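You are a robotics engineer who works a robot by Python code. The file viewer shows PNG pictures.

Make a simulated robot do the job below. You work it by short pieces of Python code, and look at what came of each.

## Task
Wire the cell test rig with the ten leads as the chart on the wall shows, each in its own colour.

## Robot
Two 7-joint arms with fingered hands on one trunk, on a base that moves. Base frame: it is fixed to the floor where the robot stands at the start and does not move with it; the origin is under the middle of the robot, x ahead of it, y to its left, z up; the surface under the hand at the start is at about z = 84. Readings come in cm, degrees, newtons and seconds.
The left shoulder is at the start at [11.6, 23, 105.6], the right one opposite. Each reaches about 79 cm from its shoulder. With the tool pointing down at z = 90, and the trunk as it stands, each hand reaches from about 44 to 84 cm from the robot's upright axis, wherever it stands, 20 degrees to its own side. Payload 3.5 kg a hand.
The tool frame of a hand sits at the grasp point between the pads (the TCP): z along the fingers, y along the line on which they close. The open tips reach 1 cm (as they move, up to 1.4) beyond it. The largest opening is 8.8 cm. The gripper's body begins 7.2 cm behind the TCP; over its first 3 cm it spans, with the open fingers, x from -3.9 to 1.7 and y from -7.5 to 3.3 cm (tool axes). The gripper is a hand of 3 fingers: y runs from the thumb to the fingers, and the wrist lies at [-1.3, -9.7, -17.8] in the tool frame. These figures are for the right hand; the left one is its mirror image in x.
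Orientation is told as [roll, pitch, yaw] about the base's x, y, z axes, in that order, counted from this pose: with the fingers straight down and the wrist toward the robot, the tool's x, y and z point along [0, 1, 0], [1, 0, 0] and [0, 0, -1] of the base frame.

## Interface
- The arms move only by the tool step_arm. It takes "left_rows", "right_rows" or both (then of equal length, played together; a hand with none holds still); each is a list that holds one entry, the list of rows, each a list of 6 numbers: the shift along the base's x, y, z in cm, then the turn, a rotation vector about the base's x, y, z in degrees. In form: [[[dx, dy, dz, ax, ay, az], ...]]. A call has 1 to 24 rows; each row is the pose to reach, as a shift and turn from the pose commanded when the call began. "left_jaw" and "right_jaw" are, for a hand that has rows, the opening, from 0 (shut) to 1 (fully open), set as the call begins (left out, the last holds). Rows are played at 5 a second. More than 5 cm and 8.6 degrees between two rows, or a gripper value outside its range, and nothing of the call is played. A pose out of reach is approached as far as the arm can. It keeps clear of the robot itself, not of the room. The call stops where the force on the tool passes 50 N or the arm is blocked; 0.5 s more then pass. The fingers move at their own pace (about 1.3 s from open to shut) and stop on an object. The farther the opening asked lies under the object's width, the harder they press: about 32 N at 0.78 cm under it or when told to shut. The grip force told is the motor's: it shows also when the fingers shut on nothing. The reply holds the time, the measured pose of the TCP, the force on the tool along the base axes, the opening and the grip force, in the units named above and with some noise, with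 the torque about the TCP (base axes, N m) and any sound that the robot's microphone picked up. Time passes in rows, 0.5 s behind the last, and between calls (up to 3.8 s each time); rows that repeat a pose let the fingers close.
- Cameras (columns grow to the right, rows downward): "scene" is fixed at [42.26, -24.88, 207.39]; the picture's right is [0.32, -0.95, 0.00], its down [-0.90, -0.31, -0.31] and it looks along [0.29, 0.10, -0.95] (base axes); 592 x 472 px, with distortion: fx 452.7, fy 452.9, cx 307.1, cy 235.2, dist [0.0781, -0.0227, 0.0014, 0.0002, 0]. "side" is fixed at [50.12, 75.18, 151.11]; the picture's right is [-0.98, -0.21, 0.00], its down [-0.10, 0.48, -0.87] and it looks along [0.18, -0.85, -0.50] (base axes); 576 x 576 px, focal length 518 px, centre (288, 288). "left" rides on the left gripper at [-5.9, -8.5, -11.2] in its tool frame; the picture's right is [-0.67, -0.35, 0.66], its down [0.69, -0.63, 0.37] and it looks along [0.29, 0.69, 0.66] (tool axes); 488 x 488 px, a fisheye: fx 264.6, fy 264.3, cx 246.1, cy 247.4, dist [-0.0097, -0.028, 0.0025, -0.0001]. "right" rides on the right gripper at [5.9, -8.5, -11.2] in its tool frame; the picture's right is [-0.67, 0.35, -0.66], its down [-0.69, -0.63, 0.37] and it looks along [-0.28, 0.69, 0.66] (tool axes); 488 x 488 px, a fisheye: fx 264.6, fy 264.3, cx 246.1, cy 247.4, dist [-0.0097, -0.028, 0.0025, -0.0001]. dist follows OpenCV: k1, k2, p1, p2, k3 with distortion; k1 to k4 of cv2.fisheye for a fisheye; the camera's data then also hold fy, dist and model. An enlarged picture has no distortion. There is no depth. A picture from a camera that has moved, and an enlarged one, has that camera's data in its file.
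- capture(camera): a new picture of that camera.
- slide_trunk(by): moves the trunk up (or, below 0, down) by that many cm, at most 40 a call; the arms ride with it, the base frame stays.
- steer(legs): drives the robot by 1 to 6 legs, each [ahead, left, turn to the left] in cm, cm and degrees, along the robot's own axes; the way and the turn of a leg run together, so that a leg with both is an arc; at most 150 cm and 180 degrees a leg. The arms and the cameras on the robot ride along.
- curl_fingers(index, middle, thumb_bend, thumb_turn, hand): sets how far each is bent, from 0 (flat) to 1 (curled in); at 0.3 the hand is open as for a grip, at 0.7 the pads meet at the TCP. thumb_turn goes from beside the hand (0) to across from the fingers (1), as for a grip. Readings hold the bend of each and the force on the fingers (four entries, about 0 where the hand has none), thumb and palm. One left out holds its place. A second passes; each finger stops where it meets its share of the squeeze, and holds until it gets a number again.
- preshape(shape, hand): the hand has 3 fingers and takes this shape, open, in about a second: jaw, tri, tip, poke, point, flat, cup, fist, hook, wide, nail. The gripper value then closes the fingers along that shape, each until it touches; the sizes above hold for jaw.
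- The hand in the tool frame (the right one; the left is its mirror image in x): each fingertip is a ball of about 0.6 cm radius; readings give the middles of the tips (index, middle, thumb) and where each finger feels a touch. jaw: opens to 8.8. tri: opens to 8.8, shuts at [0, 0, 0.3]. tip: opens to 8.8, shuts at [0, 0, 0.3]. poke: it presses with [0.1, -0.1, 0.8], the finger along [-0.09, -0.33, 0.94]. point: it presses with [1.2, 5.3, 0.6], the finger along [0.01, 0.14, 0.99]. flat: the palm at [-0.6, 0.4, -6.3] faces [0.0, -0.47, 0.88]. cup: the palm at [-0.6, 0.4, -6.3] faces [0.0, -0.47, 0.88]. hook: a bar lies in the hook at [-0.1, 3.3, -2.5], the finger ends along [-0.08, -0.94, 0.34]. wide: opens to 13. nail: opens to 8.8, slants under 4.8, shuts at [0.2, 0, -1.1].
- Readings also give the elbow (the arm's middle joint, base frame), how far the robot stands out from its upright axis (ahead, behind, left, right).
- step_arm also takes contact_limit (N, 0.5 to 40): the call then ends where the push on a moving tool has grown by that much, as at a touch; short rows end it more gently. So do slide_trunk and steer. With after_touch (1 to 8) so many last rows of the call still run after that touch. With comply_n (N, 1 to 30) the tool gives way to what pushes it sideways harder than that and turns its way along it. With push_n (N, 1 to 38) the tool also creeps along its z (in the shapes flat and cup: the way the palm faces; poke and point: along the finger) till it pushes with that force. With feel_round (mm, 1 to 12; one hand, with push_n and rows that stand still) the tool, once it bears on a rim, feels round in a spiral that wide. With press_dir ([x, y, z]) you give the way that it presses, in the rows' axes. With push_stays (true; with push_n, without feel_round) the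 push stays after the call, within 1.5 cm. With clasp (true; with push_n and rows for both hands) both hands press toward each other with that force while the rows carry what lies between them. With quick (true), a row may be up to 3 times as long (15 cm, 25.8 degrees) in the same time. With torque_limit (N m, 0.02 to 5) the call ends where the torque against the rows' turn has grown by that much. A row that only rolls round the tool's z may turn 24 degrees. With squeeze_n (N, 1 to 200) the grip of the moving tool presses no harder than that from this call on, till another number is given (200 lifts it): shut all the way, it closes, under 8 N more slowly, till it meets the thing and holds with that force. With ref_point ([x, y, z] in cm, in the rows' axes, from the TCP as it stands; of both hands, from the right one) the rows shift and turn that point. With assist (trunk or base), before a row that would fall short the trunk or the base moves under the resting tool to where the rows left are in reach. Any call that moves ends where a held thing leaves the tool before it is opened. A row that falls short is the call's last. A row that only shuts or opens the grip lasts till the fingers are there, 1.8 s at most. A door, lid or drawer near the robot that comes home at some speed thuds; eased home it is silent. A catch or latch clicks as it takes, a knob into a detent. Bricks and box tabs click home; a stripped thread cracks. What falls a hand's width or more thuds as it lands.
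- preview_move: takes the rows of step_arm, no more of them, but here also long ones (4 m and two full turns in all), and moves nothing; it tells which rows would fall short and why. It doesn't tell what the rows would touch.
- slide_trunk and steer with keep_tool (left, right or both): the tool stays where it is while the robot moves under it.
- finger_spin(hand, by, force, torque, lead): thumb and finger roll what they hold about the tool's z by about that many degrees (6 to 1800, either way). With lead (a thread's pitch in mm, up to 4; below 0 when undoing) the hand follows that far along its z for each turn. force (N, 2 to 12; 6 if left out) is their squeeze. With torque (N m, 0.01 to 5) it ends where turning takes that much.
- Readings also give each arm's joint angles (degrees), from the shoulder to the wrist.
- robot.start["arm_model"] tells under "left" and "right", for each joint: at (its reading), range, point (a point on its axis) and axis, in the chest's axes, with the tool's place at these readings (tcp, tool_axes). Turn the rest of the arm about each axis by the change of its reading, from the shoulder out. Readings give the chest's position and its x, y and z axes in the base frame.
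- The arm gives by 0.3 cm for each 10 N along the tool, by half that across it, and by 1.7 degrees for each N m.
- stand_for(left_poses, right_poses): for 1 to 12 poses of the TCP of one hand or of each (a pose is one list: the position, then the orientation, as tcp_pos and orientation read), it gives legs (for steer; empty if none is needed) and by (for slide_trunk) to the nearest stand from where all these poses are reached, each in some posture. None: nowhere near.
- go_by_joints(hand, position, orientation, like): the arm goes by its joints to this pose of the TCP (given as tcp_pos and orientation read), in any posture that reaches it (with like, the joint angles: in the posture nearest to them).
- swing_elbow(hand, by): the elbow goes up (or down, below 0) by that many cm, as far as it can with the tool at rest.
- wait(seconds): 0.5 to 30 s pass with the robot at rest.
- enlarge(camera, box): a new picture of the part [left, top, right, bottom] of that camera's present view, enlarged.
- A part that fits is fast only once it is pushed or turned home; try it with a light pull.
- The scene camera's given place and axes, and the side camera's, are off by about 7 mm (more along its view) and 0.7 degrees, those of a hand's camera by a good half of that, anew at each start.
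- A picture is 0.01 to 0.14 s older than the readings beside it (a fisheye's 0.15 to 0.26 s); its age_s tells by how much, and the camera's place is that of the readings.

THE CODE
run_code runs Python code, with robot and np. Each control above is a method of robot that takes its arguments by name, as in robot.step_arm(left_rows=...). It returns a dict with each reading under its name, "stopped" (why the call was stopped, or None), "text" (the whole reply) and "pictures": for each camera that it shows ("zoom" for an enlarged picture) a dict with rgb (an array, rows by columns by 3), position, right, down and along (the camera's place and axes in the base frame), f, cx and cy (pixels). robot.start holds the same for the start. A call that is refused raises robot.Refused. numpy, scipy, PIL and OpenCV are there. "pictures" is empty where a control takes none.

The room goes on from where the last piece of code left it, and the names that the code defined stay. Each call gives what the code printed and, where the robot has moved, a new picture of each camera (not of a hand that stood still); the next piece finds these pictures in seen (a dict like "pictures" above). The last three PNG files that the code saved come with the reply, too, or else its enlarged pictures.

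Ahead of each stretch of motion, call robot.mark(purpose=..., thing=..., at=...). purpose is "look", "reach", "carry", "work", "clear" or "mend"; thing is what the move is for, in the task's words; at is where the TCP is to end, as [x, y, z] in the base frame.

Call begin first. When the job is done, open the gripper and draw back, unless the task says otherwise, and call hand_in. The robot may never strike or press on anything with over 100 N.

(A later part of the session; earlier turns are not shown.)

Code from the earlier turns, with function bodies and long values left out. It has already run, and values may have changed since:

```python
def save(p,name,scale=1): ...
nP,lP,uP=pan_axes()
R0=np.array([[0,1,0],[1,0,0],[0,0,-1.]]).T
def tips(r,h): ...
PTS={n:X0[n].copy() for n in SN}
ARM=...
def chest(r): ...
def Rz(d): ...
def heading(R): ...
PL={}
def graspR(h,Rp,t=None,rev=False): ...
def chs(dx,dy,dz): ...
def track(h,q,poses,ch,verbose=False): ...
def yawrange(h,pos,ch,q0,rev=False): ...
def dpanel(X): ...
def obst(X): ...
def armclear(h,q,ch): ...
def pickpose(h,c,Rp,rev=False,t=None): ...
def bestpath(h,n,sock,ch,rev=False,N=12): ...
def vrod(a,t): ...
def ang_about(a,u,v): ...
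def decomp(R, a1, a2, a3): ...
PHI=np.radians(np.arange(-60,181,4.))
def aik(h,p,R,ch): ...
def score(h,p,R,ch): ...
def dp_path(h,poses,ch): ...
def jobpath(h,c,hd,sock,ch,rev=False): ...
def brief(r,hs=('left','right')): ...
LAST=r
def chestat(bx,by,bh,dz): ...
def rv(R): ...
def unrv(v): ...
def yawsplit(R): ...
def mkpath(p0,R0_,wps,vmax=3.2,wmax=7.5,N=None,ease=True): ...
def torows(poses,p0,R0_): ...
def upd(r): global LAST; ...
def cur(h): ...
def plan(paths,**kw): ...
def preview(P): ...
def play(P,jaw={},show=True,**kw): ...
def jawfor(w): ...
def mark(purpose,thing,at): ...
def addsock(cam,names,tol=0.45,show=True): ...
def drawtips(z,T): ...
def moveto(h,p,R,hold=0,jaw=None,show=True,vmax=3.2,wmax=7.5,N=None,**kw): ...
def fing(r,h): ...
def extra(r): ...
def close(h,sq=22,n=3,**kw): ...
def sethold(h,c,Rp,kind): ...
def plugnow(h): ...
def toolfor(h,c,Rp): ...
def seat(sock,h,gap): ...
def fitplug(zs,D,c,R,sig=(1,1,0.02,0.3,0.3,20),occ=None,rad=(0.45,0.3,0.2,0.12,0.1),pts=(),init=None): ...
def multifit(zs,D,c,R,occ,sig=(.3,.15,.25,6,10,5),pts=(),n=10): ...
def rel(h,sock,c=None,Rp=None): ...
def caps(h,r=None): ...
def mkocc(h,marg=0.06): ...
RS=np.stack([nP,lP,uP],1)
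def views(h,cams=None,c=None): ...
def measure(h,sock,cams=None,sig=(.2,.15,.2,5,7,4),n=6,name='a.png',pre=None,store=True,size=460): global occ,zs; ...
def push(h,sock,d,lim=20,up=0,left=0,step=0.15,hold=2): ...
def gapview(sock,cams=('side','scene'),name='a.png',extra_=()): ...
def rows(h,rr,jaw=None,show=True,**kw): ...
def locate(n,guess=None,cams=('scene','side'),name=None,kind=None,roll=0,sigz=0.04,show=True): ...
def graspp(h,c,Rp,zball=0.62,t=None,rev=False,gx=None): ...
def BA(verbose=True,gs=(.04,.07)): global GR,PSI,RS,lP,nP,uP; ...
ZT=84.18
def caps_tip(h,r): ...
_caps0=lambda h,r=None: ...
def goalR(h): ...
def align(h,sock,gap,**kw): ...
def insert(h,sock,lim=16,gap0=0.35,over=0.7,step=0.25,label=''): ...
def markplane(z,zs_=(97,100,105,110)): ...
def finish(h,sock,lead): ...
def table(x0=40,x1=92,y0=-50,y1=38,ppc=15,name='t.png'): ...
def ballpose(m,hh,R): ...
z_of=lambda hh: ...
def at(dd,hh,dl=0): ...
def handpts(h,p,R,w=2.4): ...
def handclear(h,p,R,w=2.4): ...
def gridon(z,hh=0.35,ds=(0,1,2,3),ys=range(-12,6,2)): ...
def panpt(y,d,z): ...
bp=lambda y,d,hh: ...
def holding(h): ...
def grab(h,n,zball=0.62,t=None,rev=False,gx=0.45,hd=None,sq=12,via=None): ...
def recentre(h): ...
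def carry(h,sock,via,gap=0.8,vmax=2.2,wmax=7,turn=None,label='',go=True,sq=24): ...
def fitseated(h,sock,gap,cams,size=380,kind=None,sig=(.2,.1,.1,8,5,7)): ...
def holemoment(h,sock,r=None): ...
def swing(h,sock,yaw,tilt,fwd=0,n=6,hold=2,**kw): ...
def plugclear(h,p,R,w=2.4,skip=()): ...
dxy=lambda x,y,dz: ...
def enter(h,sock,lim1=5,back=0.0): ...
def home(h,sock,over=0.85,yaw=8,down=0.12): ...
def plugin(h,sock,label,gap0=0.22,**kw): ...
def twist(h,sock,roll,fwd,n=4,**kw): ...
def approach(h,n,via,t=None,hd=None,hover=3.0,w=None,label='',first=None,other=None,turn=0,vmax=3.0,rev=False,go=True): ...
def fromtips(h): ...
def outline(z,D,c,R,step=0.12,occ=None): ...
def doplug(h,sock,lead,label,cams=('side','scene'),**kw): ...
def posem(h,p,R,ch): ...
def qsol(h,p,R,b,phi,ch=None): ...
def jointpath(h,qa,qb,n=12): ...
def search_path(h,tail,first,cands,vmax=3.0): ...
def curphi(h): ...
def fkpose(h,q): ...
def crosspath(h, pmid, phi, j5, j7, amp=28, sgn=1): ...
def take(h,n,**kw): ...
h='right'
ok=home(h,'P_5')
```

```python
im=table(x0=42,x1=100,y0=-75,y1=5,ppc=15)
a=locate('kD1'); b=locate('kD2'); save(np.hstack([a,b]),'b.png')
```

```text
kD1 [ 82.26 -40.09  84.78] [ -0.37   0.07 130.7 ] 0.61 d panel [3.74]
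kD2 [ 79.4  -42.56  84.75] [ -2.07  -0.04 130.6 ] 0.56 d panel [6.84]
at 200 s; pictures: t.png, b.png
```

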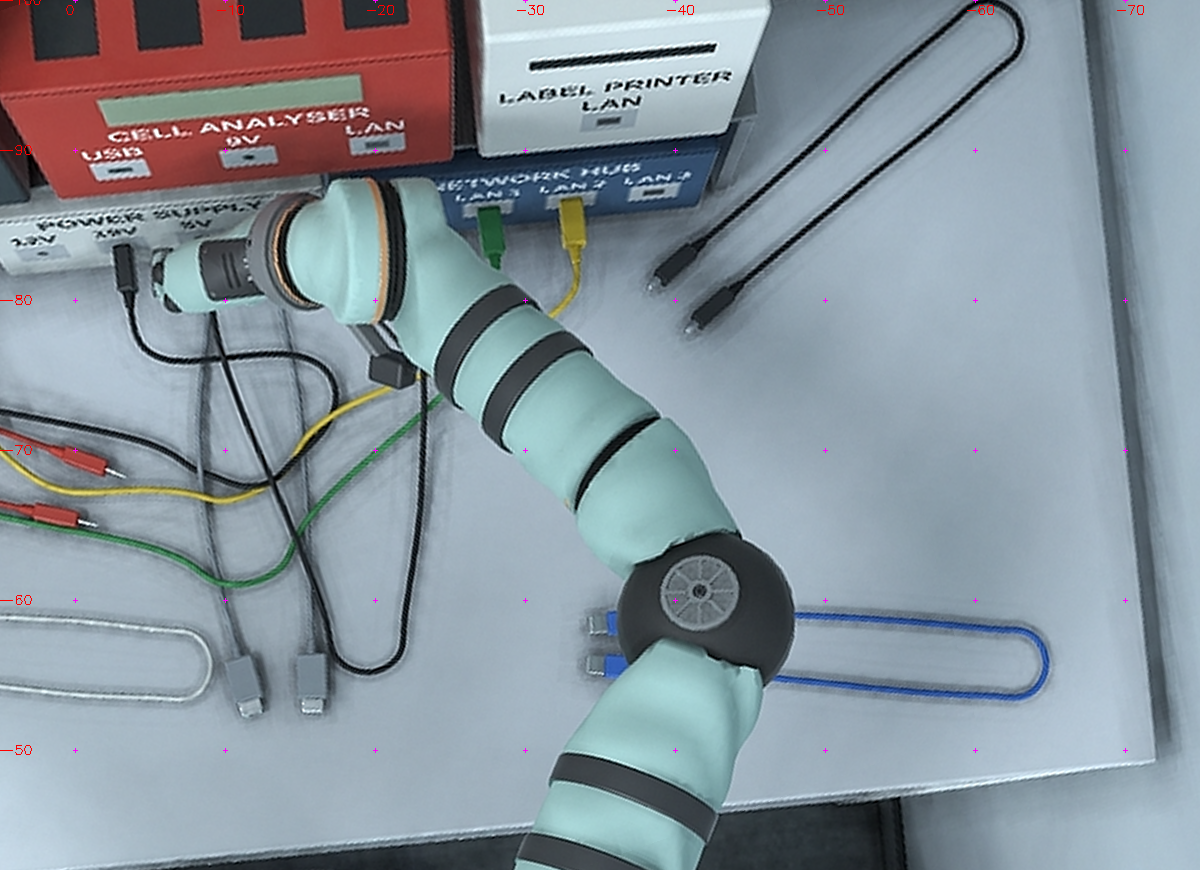

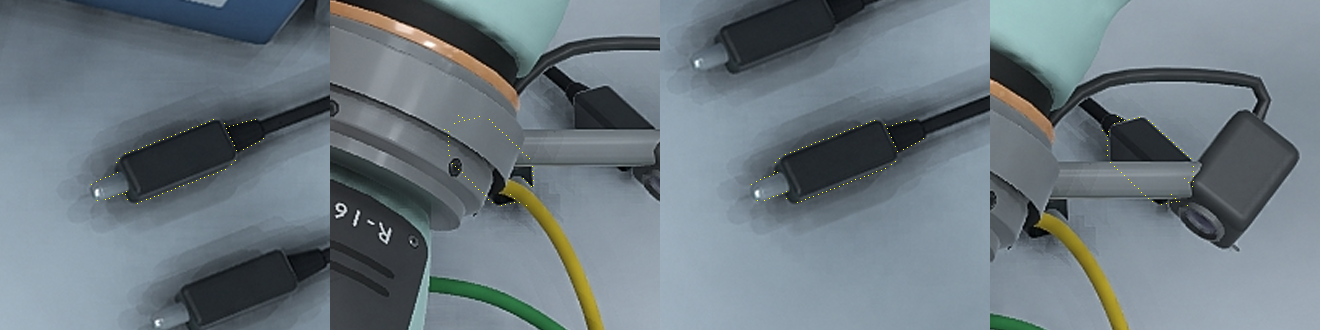

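```python
ch=chest(LAST)
for n in ['kD2','kD1']:
    c,Rp=PL[n]
    for t in (0,15,30,40):
        pg,Rg=graspp(h,c,Rp,t=t,rev=True)
        print(n,'rev tilt',t,posem(h,pg,Rg,ch),'clear',handclear(h,pg,Rg).min(),plugclear(h,pg,Rg).min())
for sock in ['P_9','A_9']:
    for t in (20,30,40):
        for roll in (0,30,45,60,75,90,120):
            R=unrv(nP*roll)@graspR(h,RS,t,True); p=PTS[sock]-nP*2.0-R[:,2]*0.28
            X,r_=handpts(h,p,R,1.0); tt,dd=obst(X)
            print(sock,t,roll,posem(h,p,R,ch),'panel',(dd-r_).min().round(1),'table',(tt-r_).min().round(1),'plugs',plugclear(h,p,R,2.4).min())
```

```text
kD2 rev tilt 0 {'A': (56, 12), 'B': (56, 72)} clear 2.5 5.6
kD2 rev tilt 15 {'A': (23, -59), 'B': (23, -59)} clear 1.8 6.3
kD2 rev tilt 30 {} clear 1.7 6.9
kD2 rev tilt 40 {} clear 1.7 7.3
kD1 rev tilt 0 {'A': (48, -8), 'B': (48, 64)} clear -0.6 3.3
kD1 rev tilt 15 {} clear -1.4 4.1
kD1 rev tilt 30 {} clear -2.0 4.8
kD1 rev tilt 40 {} clear -1.6 5.1
P_9 20 0 {'A': (19, 4), 'B': (32, 128)} panel -1.6 table 3.2 plugs 1.3
P_9 20 30 {'A': (22, -4), 'B': (45, 116)} panel -1.6 table 2.7 plugs 2.1
P_9 20 45 {'A': (23, -8), 'B': (54, 108)} panel -1.6 table 2.4 plugs 1.8
P_9 20 60 {'A': (32, 124), 'B': (66, 100)} panel -1.6 table 1.6 plugs 0.3
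P_9 20 75 {'A': (36, 92), 'B': (70, 84)} panel -1.6 table 0.8 plugs -0.9
P_9 20 90 {'A': (41, 59), 'B': (63, 59)} panel -1.6 table 0.1 plugs -0.6
P_9 20 120 {'A': (36, -4), 'B': (36, 8)} panel -1.6 table -3.1 plugs -0.5
P_9 30 0 {'A': (19, 4), 'B': (31, 24)} panel 0.8 table 3.2 plugs 1.3
P_9 30 30 {'A': (20, -4), 'B': (37, 119)} panel 0.8 table 2.7 plugs 2.2
P_9 30 45 {'A': (20, -8), 'B': (45, 116)} panel 0.8 table 2.2 plugs 2.0
P_9 30 60 {'A': (22, -8), 'B': (56, 108)} panel 0.8 table 1.4 plugs 0.7
P_9 30 75 {'A': (34, 116), 'B': (61, 88)} panel 0.8 table 0.7 plugs 0.1
P_9 30 90 {'A': (37, 84), 'B': (67, 68)} panel 0.8 table 0.1 plugs 0.6
P_9 30 120 {'A': (41, 20), 'B': (55, 48)} panel 0.8 table -2.7 plugs -0.6
P_9 40 0 {'A': (30, 128), 'B': (36, 32)} panel 1.2 table 3.2 plugs 1.2
P_9 40 30 {'A': (26, 128), 'B': (30, 12)} panel 1.2 table 2.6 plugs 2.2
P_9 40 45 {'A': (25, 132), 'B': (32, 124)} panel 1.2 table 1.9 plugs 2.3
P_9 40 60 {'A': (21, 132), 'B': (39, 119)} panel 1.2 table 1.1 plugs 1.6
P_9 40 75 {'A': (20, -12), 'B': (53, 104)} panel 1.2 table 0.6 plugs 1.4
P_9 40 90 {'A': (33, 104), 'B': (58, 72)} panel 1.2 table 0.1 plugs 1.9
P_9 40 120 {'A': (43, 124), 'B': (68, 72)} panel 1.2 table -2.3 plugs 0.6
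A_9 20 0 {'A': (16, 88), 'B': (34, 128)} panel 0.2 table 15.6 plugs 9.0
A_9 20 30 {'A': (11, -24), 'B': (48, 112)} panel 1.2 table 15.1 plugs 9.0
A_9 20 45 {'A': (17, 136), 'B': (56, 104)} panel 1.2 table 14.9 plugs 9.0
A_9 20 60 {'A': (23, 119), 'B': (60, 92)} panel 0.8 table 14.0 plugs 9.0
A_9 20 75 {'A': (27, 100), 'B': (62, 80)} panel -1.5 table 13.3 plugs 9.0
A_9 20 90 {'A': (28, 76), 'B': (65, 64)} panel -1.6 table 12.6 plugs 8.7
A_9 20 120 {'A': (35, 128), 'B': (65, 56)} panel -1.6 table 9.4 plugs 5.5
A_9 30 0 {'A': (22, 92), 'B': (31, 132)} panel 1.2 table 15.6 plugs 9.0
A_9 30 30 {'A': (14, -12), 'B': (43, 116)} panel 1.2 table 15.2 plugs 9.0
A_9 30 45 {'A': (12, -24), 'B': (50, 108)} panel 1.2 table 14.6 plugs 9.0
A_9 30 60 {'A': (16, 136), 'B': (51, 96)} panel 1.2 table 13.8 plugs 9.0
A_9 30 75 {'A': (25, 119), 'B': (53, 76)} panel 0.9 table 13.1 plugs 9.0
A_9 30 90 {'A': (27, 96), 'B': (55, 59)} panel 0.9 table 12.6 plugs 9.0
A_9 30 120 {'A': (37, 124), 'B': (64, 52)} panel 0.9 table 9.7 plugs 6.4
A_9 40 0 {'A': (29, 100), 'B': (27, 136)} panel 1.2 table 15.7 plugs 9.0
A_9 40 30 {'A': (19, 96), 'B': (36, 124)} panel 1.2 table 15.1 plugs 9.0
A_9 40 45 {'A': (14, 96), 'B': (43, 116)} panel 1.2 table 14.3 plugs 9.0
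A_9 40 60 {'A': (9, -28), 'B': (44, 104)} panel 1.2 table 13.6 plugs 9.0
A_9 40 75 {'A': (14, 136), 'B': (45, 84)} panel 1.2 table 13.0 plugs 9.0
A_9 40 90 {'A': (26, 116), 'B': (47, 64)} panel 1.2 table 12.6 plugs 9.0
A_9 40 120 {'A': (40, 119), 'B': (54, 36)} panel 1.2 table 10.2 plugs 7.4
at 200 s; pictures: none, as the robot has not moved
```

```python
print(chest(LAST)[0],chestat(17.5,-3.13,5.7,10)[0], LAST.get('trunk travel'))
c,Rp=PL['kD2']
def revpath(c,hd,sock,t,roll,K=14):
    pg,Rg=graspp(h,c,Rz(hd),t=t,rev=True); R1=unrv(nP*roll)@graspR(h,RS,t,True); p1=PTS[sock]-nP*2.0-R1[:,2]*0.28
    w=rv(R1@Rg.T)
    return [(pg+(p1-pg)*s+(np.array([0,0,7.])-nP*8)*np.sin(np.pi*s),unrv(w*s)@Rg) for s in np.linspace(0,1,K+1)]
for dz in (7,5,2,0,-3):
    ch=chestat(17.5,-3.13,5.7,dz)
    for t in (25,28,30):
        pg,Rg=graspp(h,c,Rp,t=t,rev=True)
        print(dz,t,posem(h,pg,Rg,ch),[ (roll,{b:v[:3] for b,v in dp_path(h,revpath(c,130.6,'P_9',t,roll),ch).items()}) for roll in (20,35,50)])
```

```text
[ 19.27  -2.94 114.83] [ 19.16  -2.96 114.74] None
7 25 {} [(20, {}), (35, {}), (50, {})]
7 28 {} [(20, {}), (35, {}), (50, {})]
7 30 {} [(20, {}), (35, {}), (50, {})]
5 25 {'A': (24, -59), 'B': (24, -59)} [(20, {}), (35, {'A': (0, 32, 156)}), (50, {'A': (10, 20, 140)})]
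5 28 {} [(20, {}), (35, {}), (50, {})]
5 30 {} [(20, {}), (35, {}), (50, {})]
2 25 {'A': (39, 32), 'B': (39, 52)} [(20, {}), (35, {'A': (0, 32, 152)}), (50, {'A': (9, 32, 140)})]
2 28 {'A': (32, 20), 'B': (32, 44)} [(20, {}), (35, {}), (50, {'A': (4, 20, 144)})]
2 30 {'A': (26, 4), 'B': (26, 40)} [(20, {}), (35, {}), (50, {'A': (0, 16, 148)})]
0 25 {'A': (38, 36), 'B': (46, 56)} [(20, {}), (35, {}), (50, {'A': (7, 36, 140)})]
0 28 {'A': (36, 36), 'B': (40, 52)} [(20, {}), (35, {}), (50, {'A': (3, 36, 144)})]
0 30 {'A': (34, 36), 'B': (36, 48)} [(20, {}), (35, {}), (50, {})]
-3 25 {'A': (32, 36), 'B': (52, 64)} [(20, {}), (35, {}), (50, {'A': (5, 80, 136)})]
-3 28 {'A': (30, 36), 'B': (48, 59)} [(20, {}), (35, {}), (50, {})]
-3 30 {'A': (28, 36), 'B': (45, 59)} [(20, {}), (35, {}), (50, {})]
at 200 s; pictures: none, as the robot has not moved
```

```python
print(ARM[h]['rng'])
ch=chestat(17.5,-3.13,5.7,2)
for p,R in revpath(c,130.6,'P_9',28,35,K=8):
    s=score(h,p,R,ch); print(p.round(0),np.round(yawsplit(R)[0]))
    for b in 'AB':
        if b in s:
            print('    ',b,[ (int(np.degrees(PHI[i])),s[b][1][i][4:].round().astype(int).tolist(),int(s[b][0][i])) for i in [np.argmin(np.abs(np.degrees(PHI)-a)) for a in (10,40,70,100,125)]])
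```

```text
[[ -66.  170.]
 [ -23.  147.]
 [-147.  147.]
 [   2.  144.]
 [-164.  164.]
 [-164.  164.]
 [-172.  172.]]
[ 80. -43.  85.] 41.0
     A [(8, [105, -136, 0], 28), (40, [127, -121, -6], 32), (68, [147, -108, -14], 17), (100, [173, -98, -25], -8), (124, [-165, -94, -33], 0)]
     B [(8, [-177, 136, 78], -12), (40, [-136, 121, 92], 28), (68, [-103, 108, 97], 32), (100, [-67, 98, 96], 32), (124, [-41, 94, 91], 32)]
[ 77. -40.  88.] 25.0
     A [(8, [117, -145, 39], -99), (40, [124, -115, 25], 39), (68, [137, -93, 12], 27), (100, [160, -73, -6], 4), (124, [-176, -65, -23], -11)]
     B [(8, [-179, 145, 103], -99), (40, [-132, 115, 129], 32), (68, [-98, 93, 137], 34), (100, [-61, 73, 133], 38), (124, [-31, 65, 121], 36)]
[ 75. -36.  91.] 9.0
     A [(8, [119, -148, 67], -99), (40, [118, -111, 50], 45), (68, [126, -84, 38], 38), (100, [145, -58, 18], 18), (124, [173, -46, -6], -9)]
     B [(8, [178, 148, 126], -99), (40, [-133, 111, 159], 13), (68, [-102, 84, 170], 2), (100, [-65, 58, 167], 5), (124, [-31, 46, 150], 19)]
[ 73. -33.  93.] -8.0
     A [(8, [118, -152, 93], -99), (40, [111, -110, 76], 37), (68, [114, -80, 66], 37), (100, [127, -50, 49], 36), (124, [155, -32, 22], 9)]
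     B [(8, [171, 152, 146], -99), (40, [-140, 110, -175], -3), (68, [-111, 80, -160], 12), (100, [-79, 50, -157], 15), (124, [-41, 32, -174], -2)]
[ 73. -30.  94.] -25.0
     A [(8, [116, -159, 120], -99), (40, [105, -115, 103], -99), (68, [104, -84, 96], 27), (100, [108, -50, 87], 27), (124, [122, -26, 70], 26)]
     B [(8, [156, 159, 159], -99), (40, [-151, 115, -153], -99), (68, [-124, 84, -132], 27), (100, [-98, 50, -119], 27), (124, [-71, 26, -123], 26)]
[ 73. -26.  94.] -42.0
     A [(8, [118, -174, 150], -99), (40, [99, -123, 131], -99), (68, [96, -92, 127], 22), (100, [95, -58, 124], 22), (124, [96, -33, 120], 22)]
     B [(8, [130, 174, 163], -99), (40, [-167, 123, -135], -99), (68, [-139, 92, -108], 22), (100, [-116, 58, -88], 22), (124, [-101, 33, -77], 22)]
[ 75. -22.  92.] -59.0
code96:7: RuntimeWarning: invalid value encountered in cast
  print('    ',b,[ (int(np.degrees(PHI[i])),s[b][1][i][4:].round().astype(int).tolist(),int(s[b][0][i])) for i in [np.argmin(np.abs(np.degrees(PHI)-a)) for a in (10,40,70,100,125)]])
     A [(8, [-9223372036854775808, -9223372036854775808, -9223372036854775808], -99), (40, [95, -134, 157], -99), (68, [93, -104, 155], 16), (100, [91, -70, 154], 17), (124, [90, -46, 154], 16)]
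     B [(8, [-9223372036854775808, -9223372036854775808, -9223372036854775808], -99), (40, [176, 134, -122], -99), (68, [-152, 103, -90], 12), (100, [-127, 70, -65], 23), (124, [-113, 46, -50], 16)]
[ 78. -18.  91.] -76.0
     A [(8, [-9223372036854775808, -9223372036854775808, -9223372036854775808], -99), (40, [93, -142, -179], -99), (68, [93, -114, 179], -7), (100, [93, -81, 178], -5), (124, [95, -57, 176], -3)]
     B [(8, [-9223372036854775808, -9223372036854775808, -9223372036854775808], -99), (40, [161, 142, -110], -99), (68, [-162, 113, -75], 1), (100, [-133, 81, -49], 31), (124, [-115, 57, -34], 24)]
[ 81. -15.  88.] -93.0
     A [(8, [77, -167, -169], -99), (40, [90, -146, -160], -99), (68, [94, -119, -162], 10), (100, [99, -89, -165], 7), (124, [104, -66, -169], 2)]
     B [(8, [103, 167, -142], -99), (40, [153, 146, -97], -99), (68, [-167, 119, -63], -3), (100, [-133, 89, -37], 30), (124, [-112, 66, -25], 32)]
at 200 s; pictures: none, as the robot has not moved
```

```python
import warnings; warnings.filterwarnings('ignore')
ch=chest(LAST)
for n in ('kD2','kD1'):
    c,Rp=PL[n]
    for t in (0,10,15,20,30):
        pg,Rg=graspp(h,c,Rz(heading(Rp)-180),t=t,gx=0); print(n,t,posem(h,pg,Rg,ch),handclear(h,pg,Rg).min(),plugclear(h,pg,Rg).min())
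for x,y in [(62.5,-29),(64,-31),(66.5,-28.5),(68,-31),(66,-40),(70,-40)]:
    for hd in (100,110,120,135):
        c=np.array([x,y,84.78]); pg,Rg=graspp(h,c,Rz(hd)); p2,R2=graspp(h,c,Rz(hd-180),t=15,gx=0)
        print((x,y,hd),'std',posem(h,pg,Rg,ch).get('B'),handclear(h,pg,Rg).min(),'path',{k:v[0] for k,v in jobpath(h,c,hd,'P_9',ch).items() if k[1]=='B'},'drag',posem(h,p2,R2,ch).get('B'))
```

```text
kD2 0 {'A': (58, 16), 'B': (58, 72)} 2.8 5.3
kD2 10 {'A': (70, 44), 'B': (53, 119)} 3.0 5.0
kD2 15 {'A': (67, 44), 'B': (44, 124)} 3.2 4.8
kD2 20 {'A': (62, 36), 'B': (38, 76)} 3.3 4.6
kD2 30 {'A': (55, 32), 'B': (24, 80)} 3.6 4.4
kD1 0 {'A': (50, 0), 'B': (50, 64)} -0.3 3.0
kD1 10 {'A': (63, 36), 'B': (51, 119)} -0.1 2.5
kD1 15 {'A': (69, 48), 'B': (43, 72)} 0.1 2.3
kD1 20 {'A': (68, 48), 'B': (36, 76)} 0.2 2.1
kD1 30 {'A': (61, 40), 'B': (22, 76)} 0.5 1.7
(62.5, -29, 100) std (51, 116) 6.5 path {'rB-': 51} drag (11, -12)
(62.5, -29, 110) std (45, 119) 5.4 path {'rB-': 45} drag (11, -12)
(62.5, -29, 120) std (43, 119) 4.5 path {'rB-': 43} drag (12, -12)
(62.5, -29, 135) std (38, 119) 4.0 path {'rB-': 38} drag (11, -16)
(64, -31, 100) std (48, 119) 5.2 path {'rB-': 47} drag (15, -8)
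(64, -31, 110) std (42, 119) 4.1 path {'rB-': 42} drag (14, -8)
(64, -31, 120) std (40, 124) 3.2 path {'rB-': 40} drag (11, -12)
(64, -31, 135) std (37, 124) 2.7 path {'rB-': 37} drag (15, 72)
(66.5, -28.5, 100) std (45, 119) 2.5 path {'rB-': 45} drag (19, -4)
(66.5, -28.5, 110) std (41, 124) 1.3 path {'rB-': 41} drag (17, -8)
(66.5, -28.5, 120) std (36, 124) 0.5 path {'rB-': 36} drag (13, -12)
(66.5, -28.5, 135) std (35, 128) -0.0 path {'rB-': 34} drag (12, 108)
(68, -31, 100) std (39, 124) 1.2 path {'rB-': 39} drag (20, -4)
(68, -31, 110) std (35, 128) 0.1 path {'rB-': 35} drag (16, -12)
(68, -31, 120) std (33, 132) -0.7 path {'rB-': 32} drag (14, -16)
(68, -31, 135) std (32, 132) -1.2 path {'rB-': 31} drag (18, 72)
(66, -40, 100) std (34, 132) 4.5 path {'rB-': 34} drag (17, -16)
(66, -40, 110) std (32, 136) 3.0 path {'rB-': 31} drag (13, -16)
(66, -40, 120) std (31, 136) 2.2 path {'rB-': 30} drag (15, 72)
(66, -40, 135) std (33, 132) 1.6 path {'rB-': 30} drag (32, 72)
(70, -40, 100) std None 1.0 path {} drag (13, -8)
(70, -40, 110) std None -0.8 path {} drag (14, -32)
(70, -40, 120) std None -1.8 path {} drag (21, 119)
(70, -40, 135) std None -2.3 path {} drag (37, 76)
at 200 s; pictures: none, as the robot has not moved
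```

```python
c,Rp=PL['kD1']
for t,gx in ((0,0.5),(10,0.5),(10,0.0)):
    pg,Rg=graspp(h,c,Rz(heading(Rp)-180),t=t,gx=gx); print(t,gx,handclear(h,pg,Rg,2.2))
def dragpath(n,x,y,hd,t,gx=0,K=8):
    c,Rp=PL[n]; h0=heading(Rp)
    return [graspp(h,c+(np.array([x,y,c[2]])-c)*s,Rz(h0+(hd-h0)*s-180),t=t,gx=gx) for s in np.linspace(0,1,K+1)]
for n,t in (('kD2',0),('kD2',-10),('kD1',5)):
    for x,y in [(62.5,-29),(63,-32),(66,-29),(65,-38)]:
        out=[]
        for hd in (110,120,130,140):
            d=dp_path(h,dragpath(n,x,y,hd,t),ch).get('B'); out.append((hd,None if d is None else d[:3]))
        print(n,t,(x,y),out)
```

```text
0 0.5 [ 1.9  1.4  0.8  1.7  0.2 -0.   4.6  5.2  5.6  0.7  3.8  6.2 12.9]
10 0.5 [ 1.9  1.5  1.1  2.4  1.   0.2  4.6  5.3  6.1  1.5  5.   7.6 14. ]
10 0.0 [ 1.6  1.2  0.9  2.1  0.7 -0.1  4.3  5.1  5.8  1.2  4.7  7.3 13.8]
kD2 0 (62.5, -29) [(110, (11, -59, -16)), (120, (12, -59, -16)), (130, (21, 59, 59)), (140, (26, 56, 56))]
kD2 0 (63, -32) [(110, (13, -59, -16)), (120, (16, 59, 59)), (130, (26, 64, 64)), (140, (29, 56, 59))]
kD2 0 (66, -29) [(110, (11, -59, -12)), (120, (12, 56, 56)), (130, (23, 59, 59)), (140, (33, 64, 64))]
kD2 0 (65, -38) [(110, (15, 56, 56)), (120, (26, 59, 59)), (130, (36, 64, 68)), (140, (41, 64, 64))]
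kD2 -10 (62.5, -29) [(110, (14, -59, -16)), (120, (19, 52, 52)), (130, (29, 52, 56)), (140, (33, 52, 56))]
kD2 -10 (63, -32) [(110, (14, 48, 48)), (120, (24, 52, 52)), (130, (33, 52, 59)), (140, (37, 52, 59))]
kD2 -10 (66, -29) [(110, (12, -59, -16)), (120, (19, 52, 52)), (130, (30, 52, 56)), (140, (41, 104, 119))]
kD2 -10 (65, -38) [(110, (24, 52, 52)), (120, (39, 112, 128)), (130, (41, 52, 59)), (140, (41, 52, 59))]
kD1 5 (62.5, -29) [(110, (13, -59, -12)), (120, (11, -59, -16)), (130, (16, 56, 64)), (140, (22, 56, 59))]
kD1 5 (63, -32) [(110, (11, -59, -16)), (120, (12, -59, -16)), (130, (22, 59, 64)), (140, (26, 56, 59))]
kD1 5 (66, -29) [(110, (12, -59, -16)), (120, (11, -59, -16)), (130, (18, 64, 64)), (140, (29, 64, 68))]
kD1 5 (65, -38) [(110, (15, -59, -16)), (120, (22, 64, 64)), (130, (33, 68, 68)), (140, (37, 72, 112))]
at 200 s; pictures: none, as the robot has not moved
```

```python
lab='black lead (CELL ANALYSER 9V to POWER SUPPLY 9V)'
ok=approach(h,'kD2',via=[((75.5,-17,96),0.2),((76,-33,94),0.8)],label=lab,t=5,rev=True)
if ok:
    save(np.hstack([locate('kD2'),locate('kD1')]),'b.png')
```

```text
18 every row is in reach | clear 2.4 4.5 at grasp 2.4 5.8
t 204.3 stopped: None
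  right [ 79.74 -43.1   88.34] [ 5.   0.2 40.4] F [ 0.4  0.6 -1.1] w 2.51 g 0.1 q [ 75.  77. -88.  59. -50.  55. 107.]
kD2 [ 79.39 -42.56  84.77] [ -1.83  -0.55 130.6 ] 0.65 d panel [6.85]
kD1 [ 82.27 -40.1   84.75] [ -0.21  -0.74 130.16] 0.68 d panel [3.74]
at 204 s; pictures: scene, right, side, b.png
```

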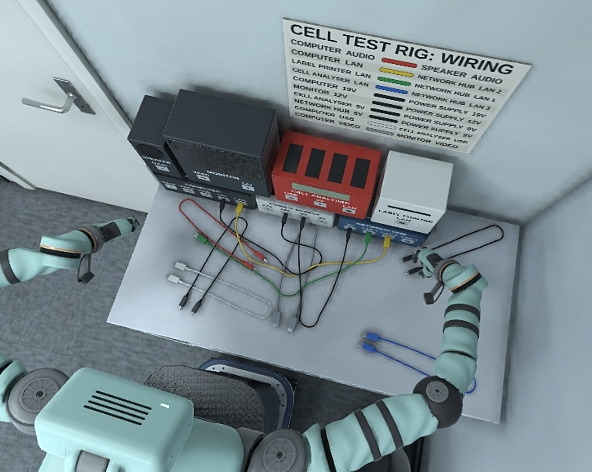

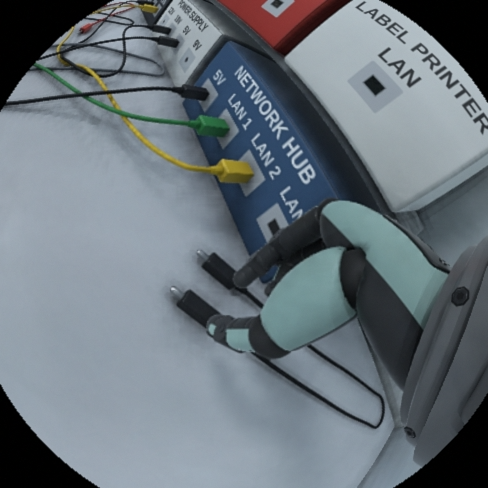

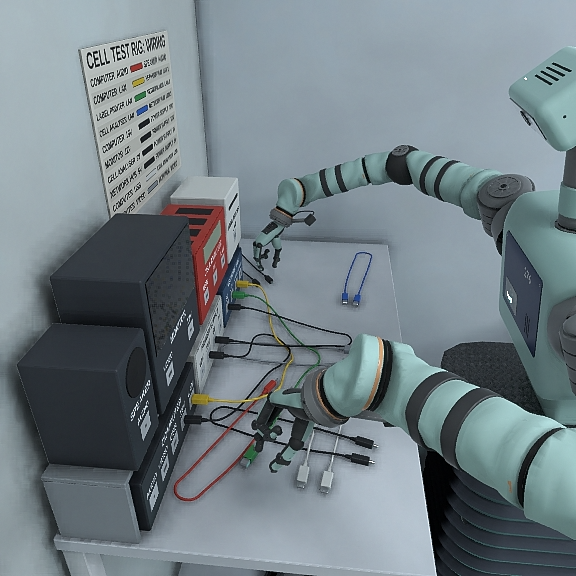

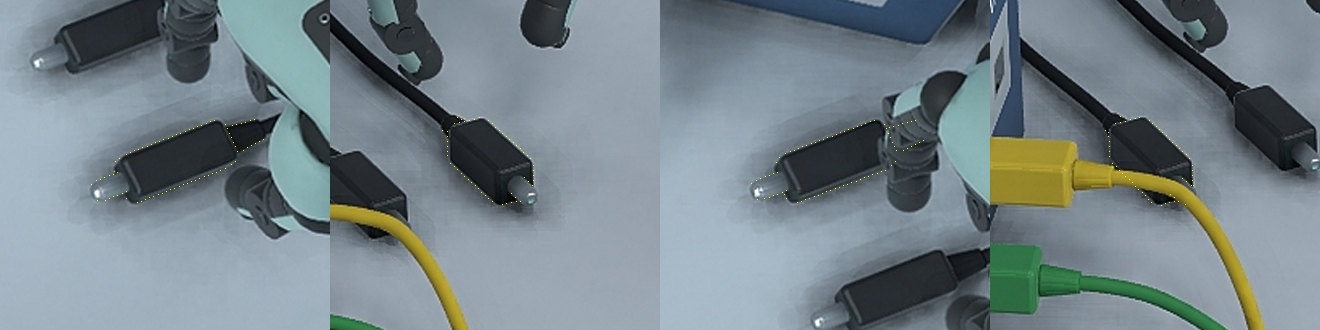

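```python
def shift(h,x,y,dyaw,label,lift=0.9,vmax=2.2,go=True):
    c,Rp=plugnow(h); p0,R0_=cur(h); Rw=Rz(dyaw); c1=np.array([x,y,c[2]]); p1=c1+Rw@(p0-c); R1=Rw@R0_
    d=p1-p0
    P=plan({h:[(p0+d*0.08+[0,0,lift],Rz(dyaw*.08)@R0_),(p0+d*0.92+[0,0,lift],Rz(dyaw*.92)@R0_),(p1+[0,0,0.05],R1)]},vmax=vmax); P[h]+=[P[h][-1]]
    txt=preview(P); print(len(P[h]),txt.split('\n')[0])
    if not go or not txt.startswith('every row'): print(txt); return False
    mark('carry',label,p1); r=play(P,jaw={h:0.0},squeeze_n=12); fing(r,h); extra(r); return holding(h) and not r['stopped']
if grab(h,'kD2',zball=0.68,t=5,rev=True,gx=0.4):
    shift(h,62.3,-30,0,lab)
    im=table(x0=48,x1=100,y0=-70,y1=-10,ppc=15)
```

```text
t 206.3 stopped: None
  right [ 79.72 -42.83  85.03] [ 5.  -0.2 40.8] F [-0.1  0.2  0. ] w 2.5 g 0.1 q [ 70.  73. -87.  56. -48.  53. 103.]
  tips [[0.0, 1.7, 0.42], [-0.71, -0.35, -4.04], [-0.01, -1.91, 0.21]] ff [0.6, 0.1, 0.0, 0.0, 0.1, 0.1] M [0.01, -0.02, -0.01] | base z [84.62 88.99 84.81]
  off by [-0.05 -0.05  0.11]
t 207.4 stopped: None
  right [ 79.71 -42.83  85.01] [ 4.9 -0.1 40.9] F [ 0.6  0.3 -0.1] w 0.77 g 12.2 q [ 70.  73. -87.  56. -48.  53. 103.]
  tips [[0.08, 0.79, 0.26], [-0.74, -0.33, -4.1], [0.05, -1.25, 0.2]] ff [8.4, 0.0, 0.0, 0.0, 7.8, 0.0] M [0.03, -0.02, -0.02] | base z [84.76 89.03 84.81]
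  holding: True span 2.04 skew x,z [0.03 0.06]
13 every row is in reach
t 210.8 stopped: None
  right [ 62.69 -30.19  84.98] [ 5.3 -0.4 41.2] F [ 0.1 -1.2 -0.1] w 0.69 g 12.0 q [ 109.   87. -143.  117.  -76.    1.  172.]
  tips [[0.08, 0.79, 0.26], [-0.64, -0.17, -4.9], [0.02, -1.18, 0.21]] ff [10.8, 0.0, 0.1, 0.0, 10.9, 0.1] M [0.09, 0.01, -0.01] | base z [84.73 89.8  84.76]
  holding: True span 1.97 skew x,z [0.06 0.05]
at 212 s; pictures: scene, right, side, t.png
```

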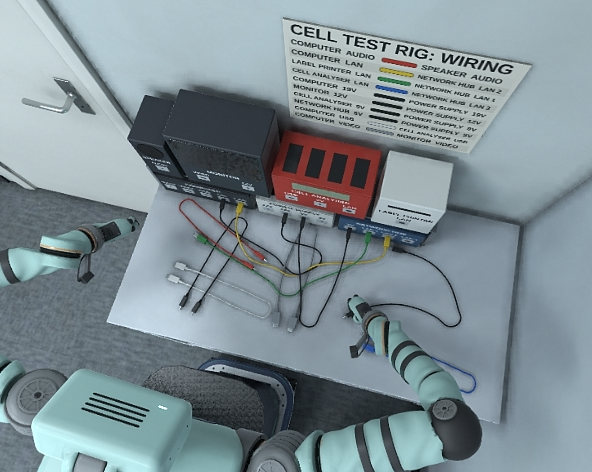

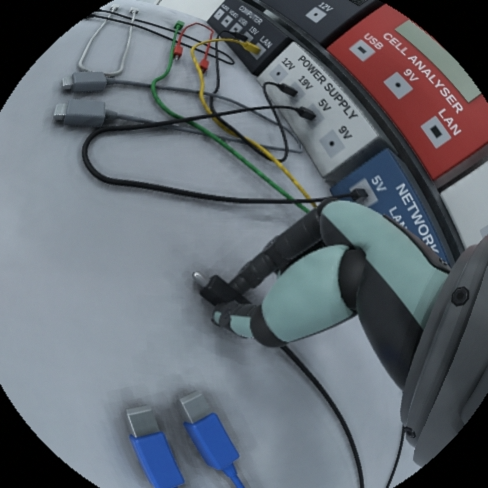

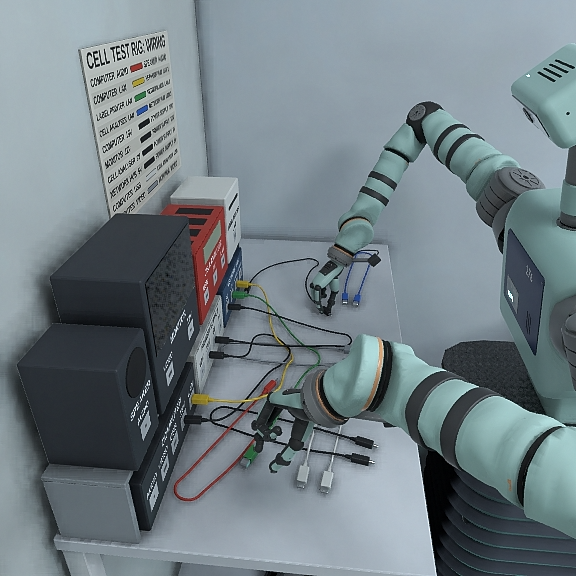

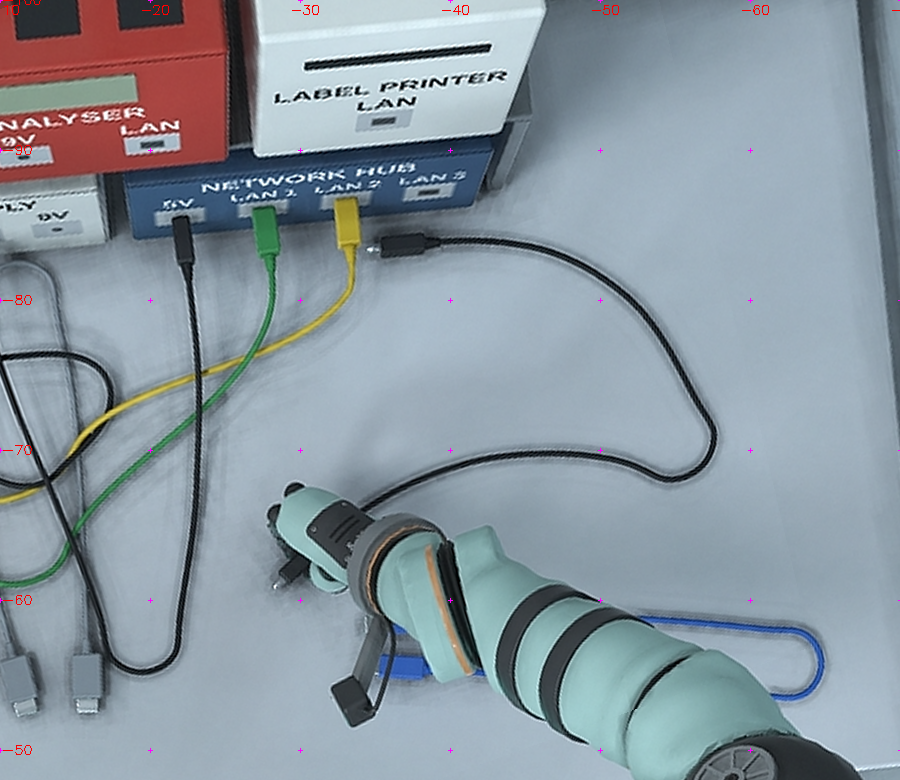

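```python
save(locate('kD1',guess=(83.7,-36.8,93),cams=('scene','side'),sigz=0.02),'b.png')
c,Rp=PL['kD1']; a=Rp[:,0]
Rr=graspR(h,RS,38)
b0=c-a*3.3; b0=b0+nP*(dpanel(b0)[0]-1.05); b0[2]=ZT+0.72; pr=b0-Rr[:,2]*0.28
print('ball',b0,'cord d',dpanel(c-a*3.3),handclear(h,pr,Rr,0.4),plugclear(h,pr,Rr,0.4).min(),posem(h,pr,Rr,chest(LAST)))
p0,R0_=cur(h); y0,t0_=yawsplit(R0_); y1,t1=yawsplit(Rr)
mid=lambda f: Rz(y0+(y1-y0)*f)@unrv(t0_+(t1-t0_)*f)@R0
wps=[(p0+[0.3,-0.3,2.5],R0_),(np.array([72,-37,90.]),mid(.35)),(pr+[0,0,3]-nP*0.3,Rr)]
P=plan({h:wps},vmax=2.8)
print(preview(P))
ch=chest(LAST); q=np.array(LAST[h+'_joint angles'],float)
for p,R in P[h]:
    s=score(h,p,R,ch); o={}
    for b in s:
        i=np.nanargmin(np.abs(s[b][1][:,:4]-q[:4]).sum(1)); o[b]=(int(np.degrees(PHI[i])),s[b][1][i].round().astype(int).tolist())
    print(p.round(1),o)
```

```text
kD1 [ 83.7  -36.72  84.78] [-1.42 -0.65 93.23] 0.68 d panel [1.97]
ball [ 84.95 -39.9   84.9 ] cord d [2.12] [ 0.3  1.3  2.6  5.2  3.5  0.7  0.2  1.2  2.6  3.8  4.   7.5 12.9] 2.3 {'A': (33, -59), 'B': (33, 32)}
every row is in reach
right fingertips at the last pose, as now bent (base frame): [[84.4, -39.2, 87.9], [81.9, -40.4, 92.5], [84.5, -41.1, 88.0]]
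[ 62.7 -30.2  85.9] {'A': (136, [109, 88, -141, 116, 123, -3, -25]), 'B': (136, [109, 88, -141, 116, -58, 3, 153])}
[ 63.2 -30.7  87.8] {'A': (132, [110, 91, -139, 117, 119, -9, -19]), 'B': (132, [110, 91, -139, 117, -65, 9, 157])}
[ 64.9 -32.2  88.8] {'A': (132, [113, 91, -140, 113, 138, -13, -39]), 'B': (132, [113, 91, -140, 113, -48, 13, 135])}
[ 66.8 -33.7  89.4] {'A': (132, [113, 90, -139, 108, 149, -17, -52]), 'B': (132, [113, 90, -139, 108, -40, 17, 119])}
[ 68.8 -35.2  89.7] {'A': (136, [116, 87, -144, 103, 168, -20, -73]), 'B': (136, [116, 87, -144, 103, -22, 20, 97])}
[ 70.9 -36.5  90. ] {'A': (136, [113, 86, -141, 97, 173, -24, -81]), 'B': (136, [113, 86, -141, 97, -19, 24, 86])}
[ 73.1 -37.4  90. ] {'A': (140, [113, 82, -143, 91, -173, -27, -98]), 'B': (140, [113, 82, -143, 91, -7, 27, 68])}
[ 75.2 -38.1  90. ] {'A': (140, [108, 80, -139, 86, -170, -31, -106]), 'B': (140, [108, 80, -139, 86, -5, 31, 58])}
[ 77.2 -38.7  89.8] {'A': (144, [107, 76, -141, 80, -158, -36, -119]), 'B': (144, [107, 76, -141, 80, 4, 36, 43])}
[ 79.1 -39.2  89.6] {'A': (148, [105, 73, -143, 73, -148, -42, -130]), 'B': (148, [105, 73, -143, 73, 11, 42, 29])}
[ 80.9 -39.6  89.3] {'A': (152, [101, 69, -143, 66, -139, -49, -138]), 'B': (152, [101, 69, -143, 66, 16, 49, 17])}
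[ 82.6 -39.9  88.8] {'A': (156, [97, 65, -144, 57, -131, -57, -143]), 'B': (156, [97, 65, -144, 57, 19, 57, 7])}
[ 83.9 -39.9  88.4] {'A': (160, [93, 61, -145, 49, -124, -64, -146]), 'B': (160, [93, 61, -145, 49, 21, 64, -1])}
[ 84.5 -40.   88.1] {'A': (160, [90, 59, -142, 44, -123, -68, -146]), 'B': (160, [90, 59, -142, 44, 20, 68, -3])}
at 212 s; pictures: scene, side, b.png
```

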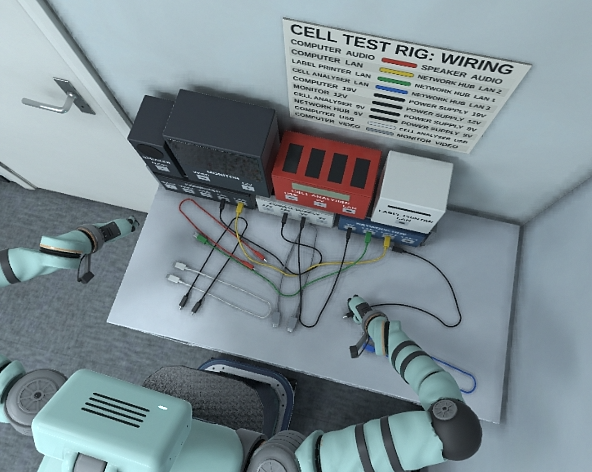

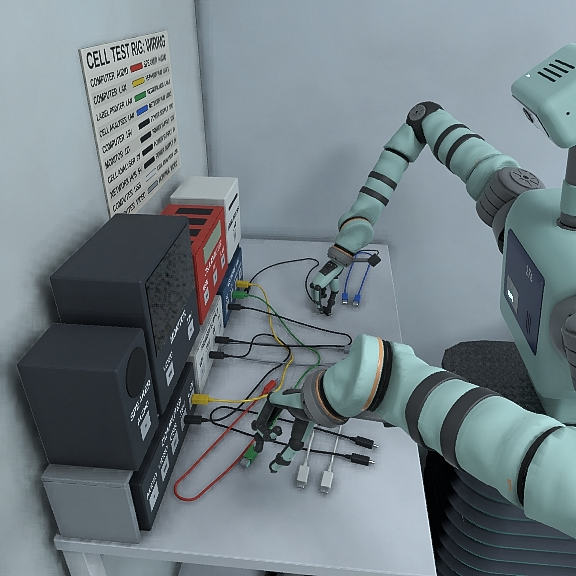

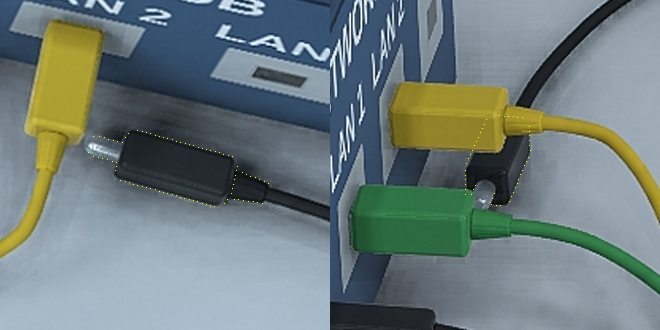

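```python
mark('clear',lab,p0+[0.3,-0.3,2.5])
r=rows(h,[[0,0,0],[0,0,0],[0,0,0.8],[0.4,-0.4,2.5]],jaw=jawfor(2.4),show=False)
P=plan({h:wps[1:]},vmax=2.8); P[h]+=[P[h][-1]]
mark('reach','cord of the black 9V lead, lying against the hub',pr)
r=play(P,jaw={h:jawfor(0.5)}); fing(r,h); extra(r)
save(np.hstack([locate('kD1'),locate('kD2',guess=(62.3,-30,120))]),'b.png')
```

```text
t 217.2 stopped: None
  right [ 84.44 -39.83  88.16] [-37.7   0.1  95.4] F [-0.6  0.4 -0.8] w 0.67 g 0.1 q [ 70.  70. -83.  51. -35.  60.  24.]
  tips [[0.13, 0.72, 0.25], [-0.72, -0.32, -3.91], [0.04, -0.81, 0.2]] ff [0.0, 0.0, 0.0, 0.0, 0.0, 0.0] M [0.02, -0.02, -0.01] | base z [87.88 91.69 87.98]
kD1 [ 84.01 -36.31  84.78] [-1.17 -0.58 86.38] 0.52 d panel [1.62]
kD2 [ 62.43 -30.06  84.76] [ -2.44  -0.67 123.59] 0.66 d panel [22.47]
at 217 s; pictures: scene, right, side, b.png
```

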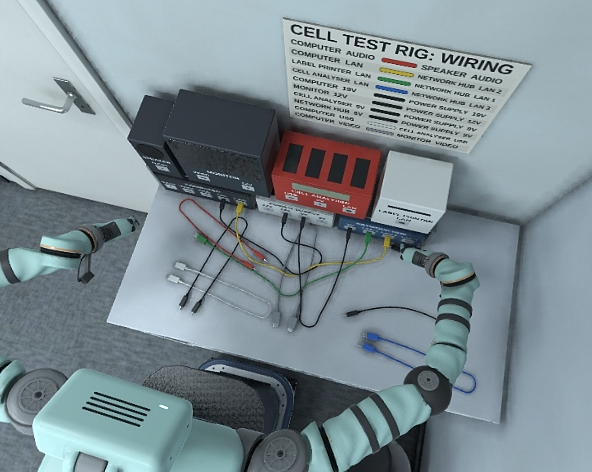

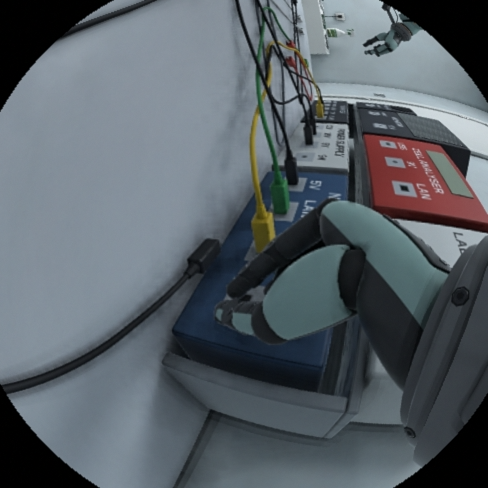

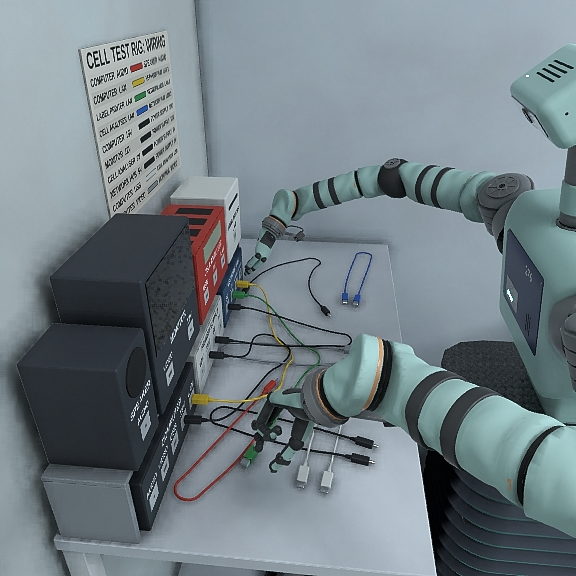

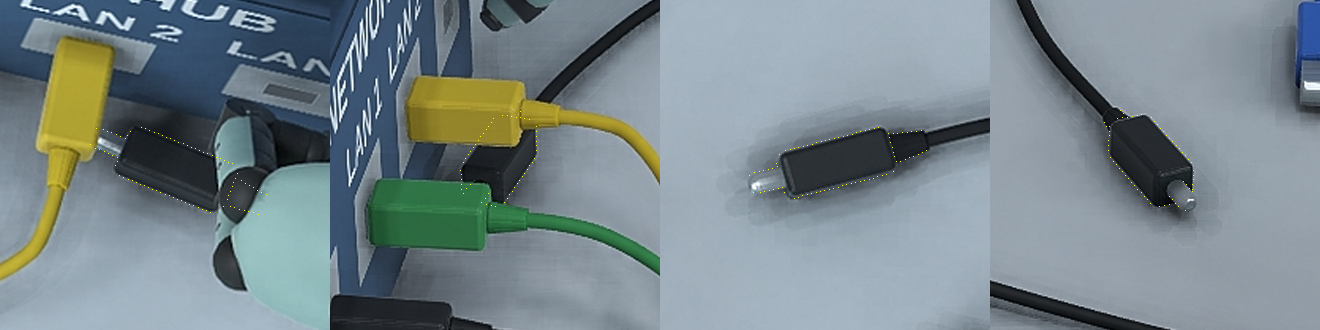

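```python
P=plan({h:[(pr+[0,0,1.4]-nP*0.05,Rr),(pr,Rr)]},vmax=1.0); P[h]+=[P[h][-1]]
r=play(P,contact_limit=4); fing(r,h); print(dpanel(tips(r,h)))
if not r['stopped']:
    pe=np.array([70.3,-35.8,pr[2]]); Re=graspR(h,Rz(22),33)
    P=plan({h:[(np.array([78,-38.8,pr[2]]),graspR(h,Rz(12),36)),(pe,Re)]},vmax=1.5); P[h]+=[P[h][-1]]
    txt=preview(P); print(txt)
    if txt.startswith('every row'):
        mark('work','draw the black 9V lead out from the hub',pe); r=play(P); fing(r,h)
        im=table(x0=48,x1=95,y0=-70,y1=-10,ppc=16)
```

```text
t 219.2 stopped: None
  right [ 84.88 -39.97  85.15] [-38.3  -0.1  95.8] F [-0.3 -0.1  0.5] w 0.67 g 0.1 q [ 67.  65. -82.  44. -34.  62.  19.]
  tips [[0.13, 0.72, 0.25], [-0.72, -0.32, -3.91], [0.04, -0.81, 0.2]] ff [0.2, 0.0, 0.1, 0.1, 0.0, 0.0] M [-0.01, -0.01, -0.01] | base z [84.87 88.66 84.97]
[1.08 2.99 1.03]
every row is in reach
right fingertips at the last pose, as now bent (base frame): [[70.0, -35.0, 84.8], [68.9, -36.6, 88.7], [70.7, -36.6, 84.9]]
t 222.4 stopped: None
  right [ 70.3  -35.75  85.33] [-33.    0.1 111.9] F [0.6 0.1 0.2] w 0.75 g 0.0 q [ 61.  87. -82.  86. -37.  54.  20.]
  tips [[0.13, 0.72, 0.25], [-0.72, -0.32, -3.91], [0.04, -0.81, 0.2]] ff [0.1, 0.0, 0.0, 0.1, 0.0, 0.0] M [-0.01, -0.02, -0.04] | base z [85.05 89.   85.14]
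at 222 s; pictures: scene, right, side, t.png
```

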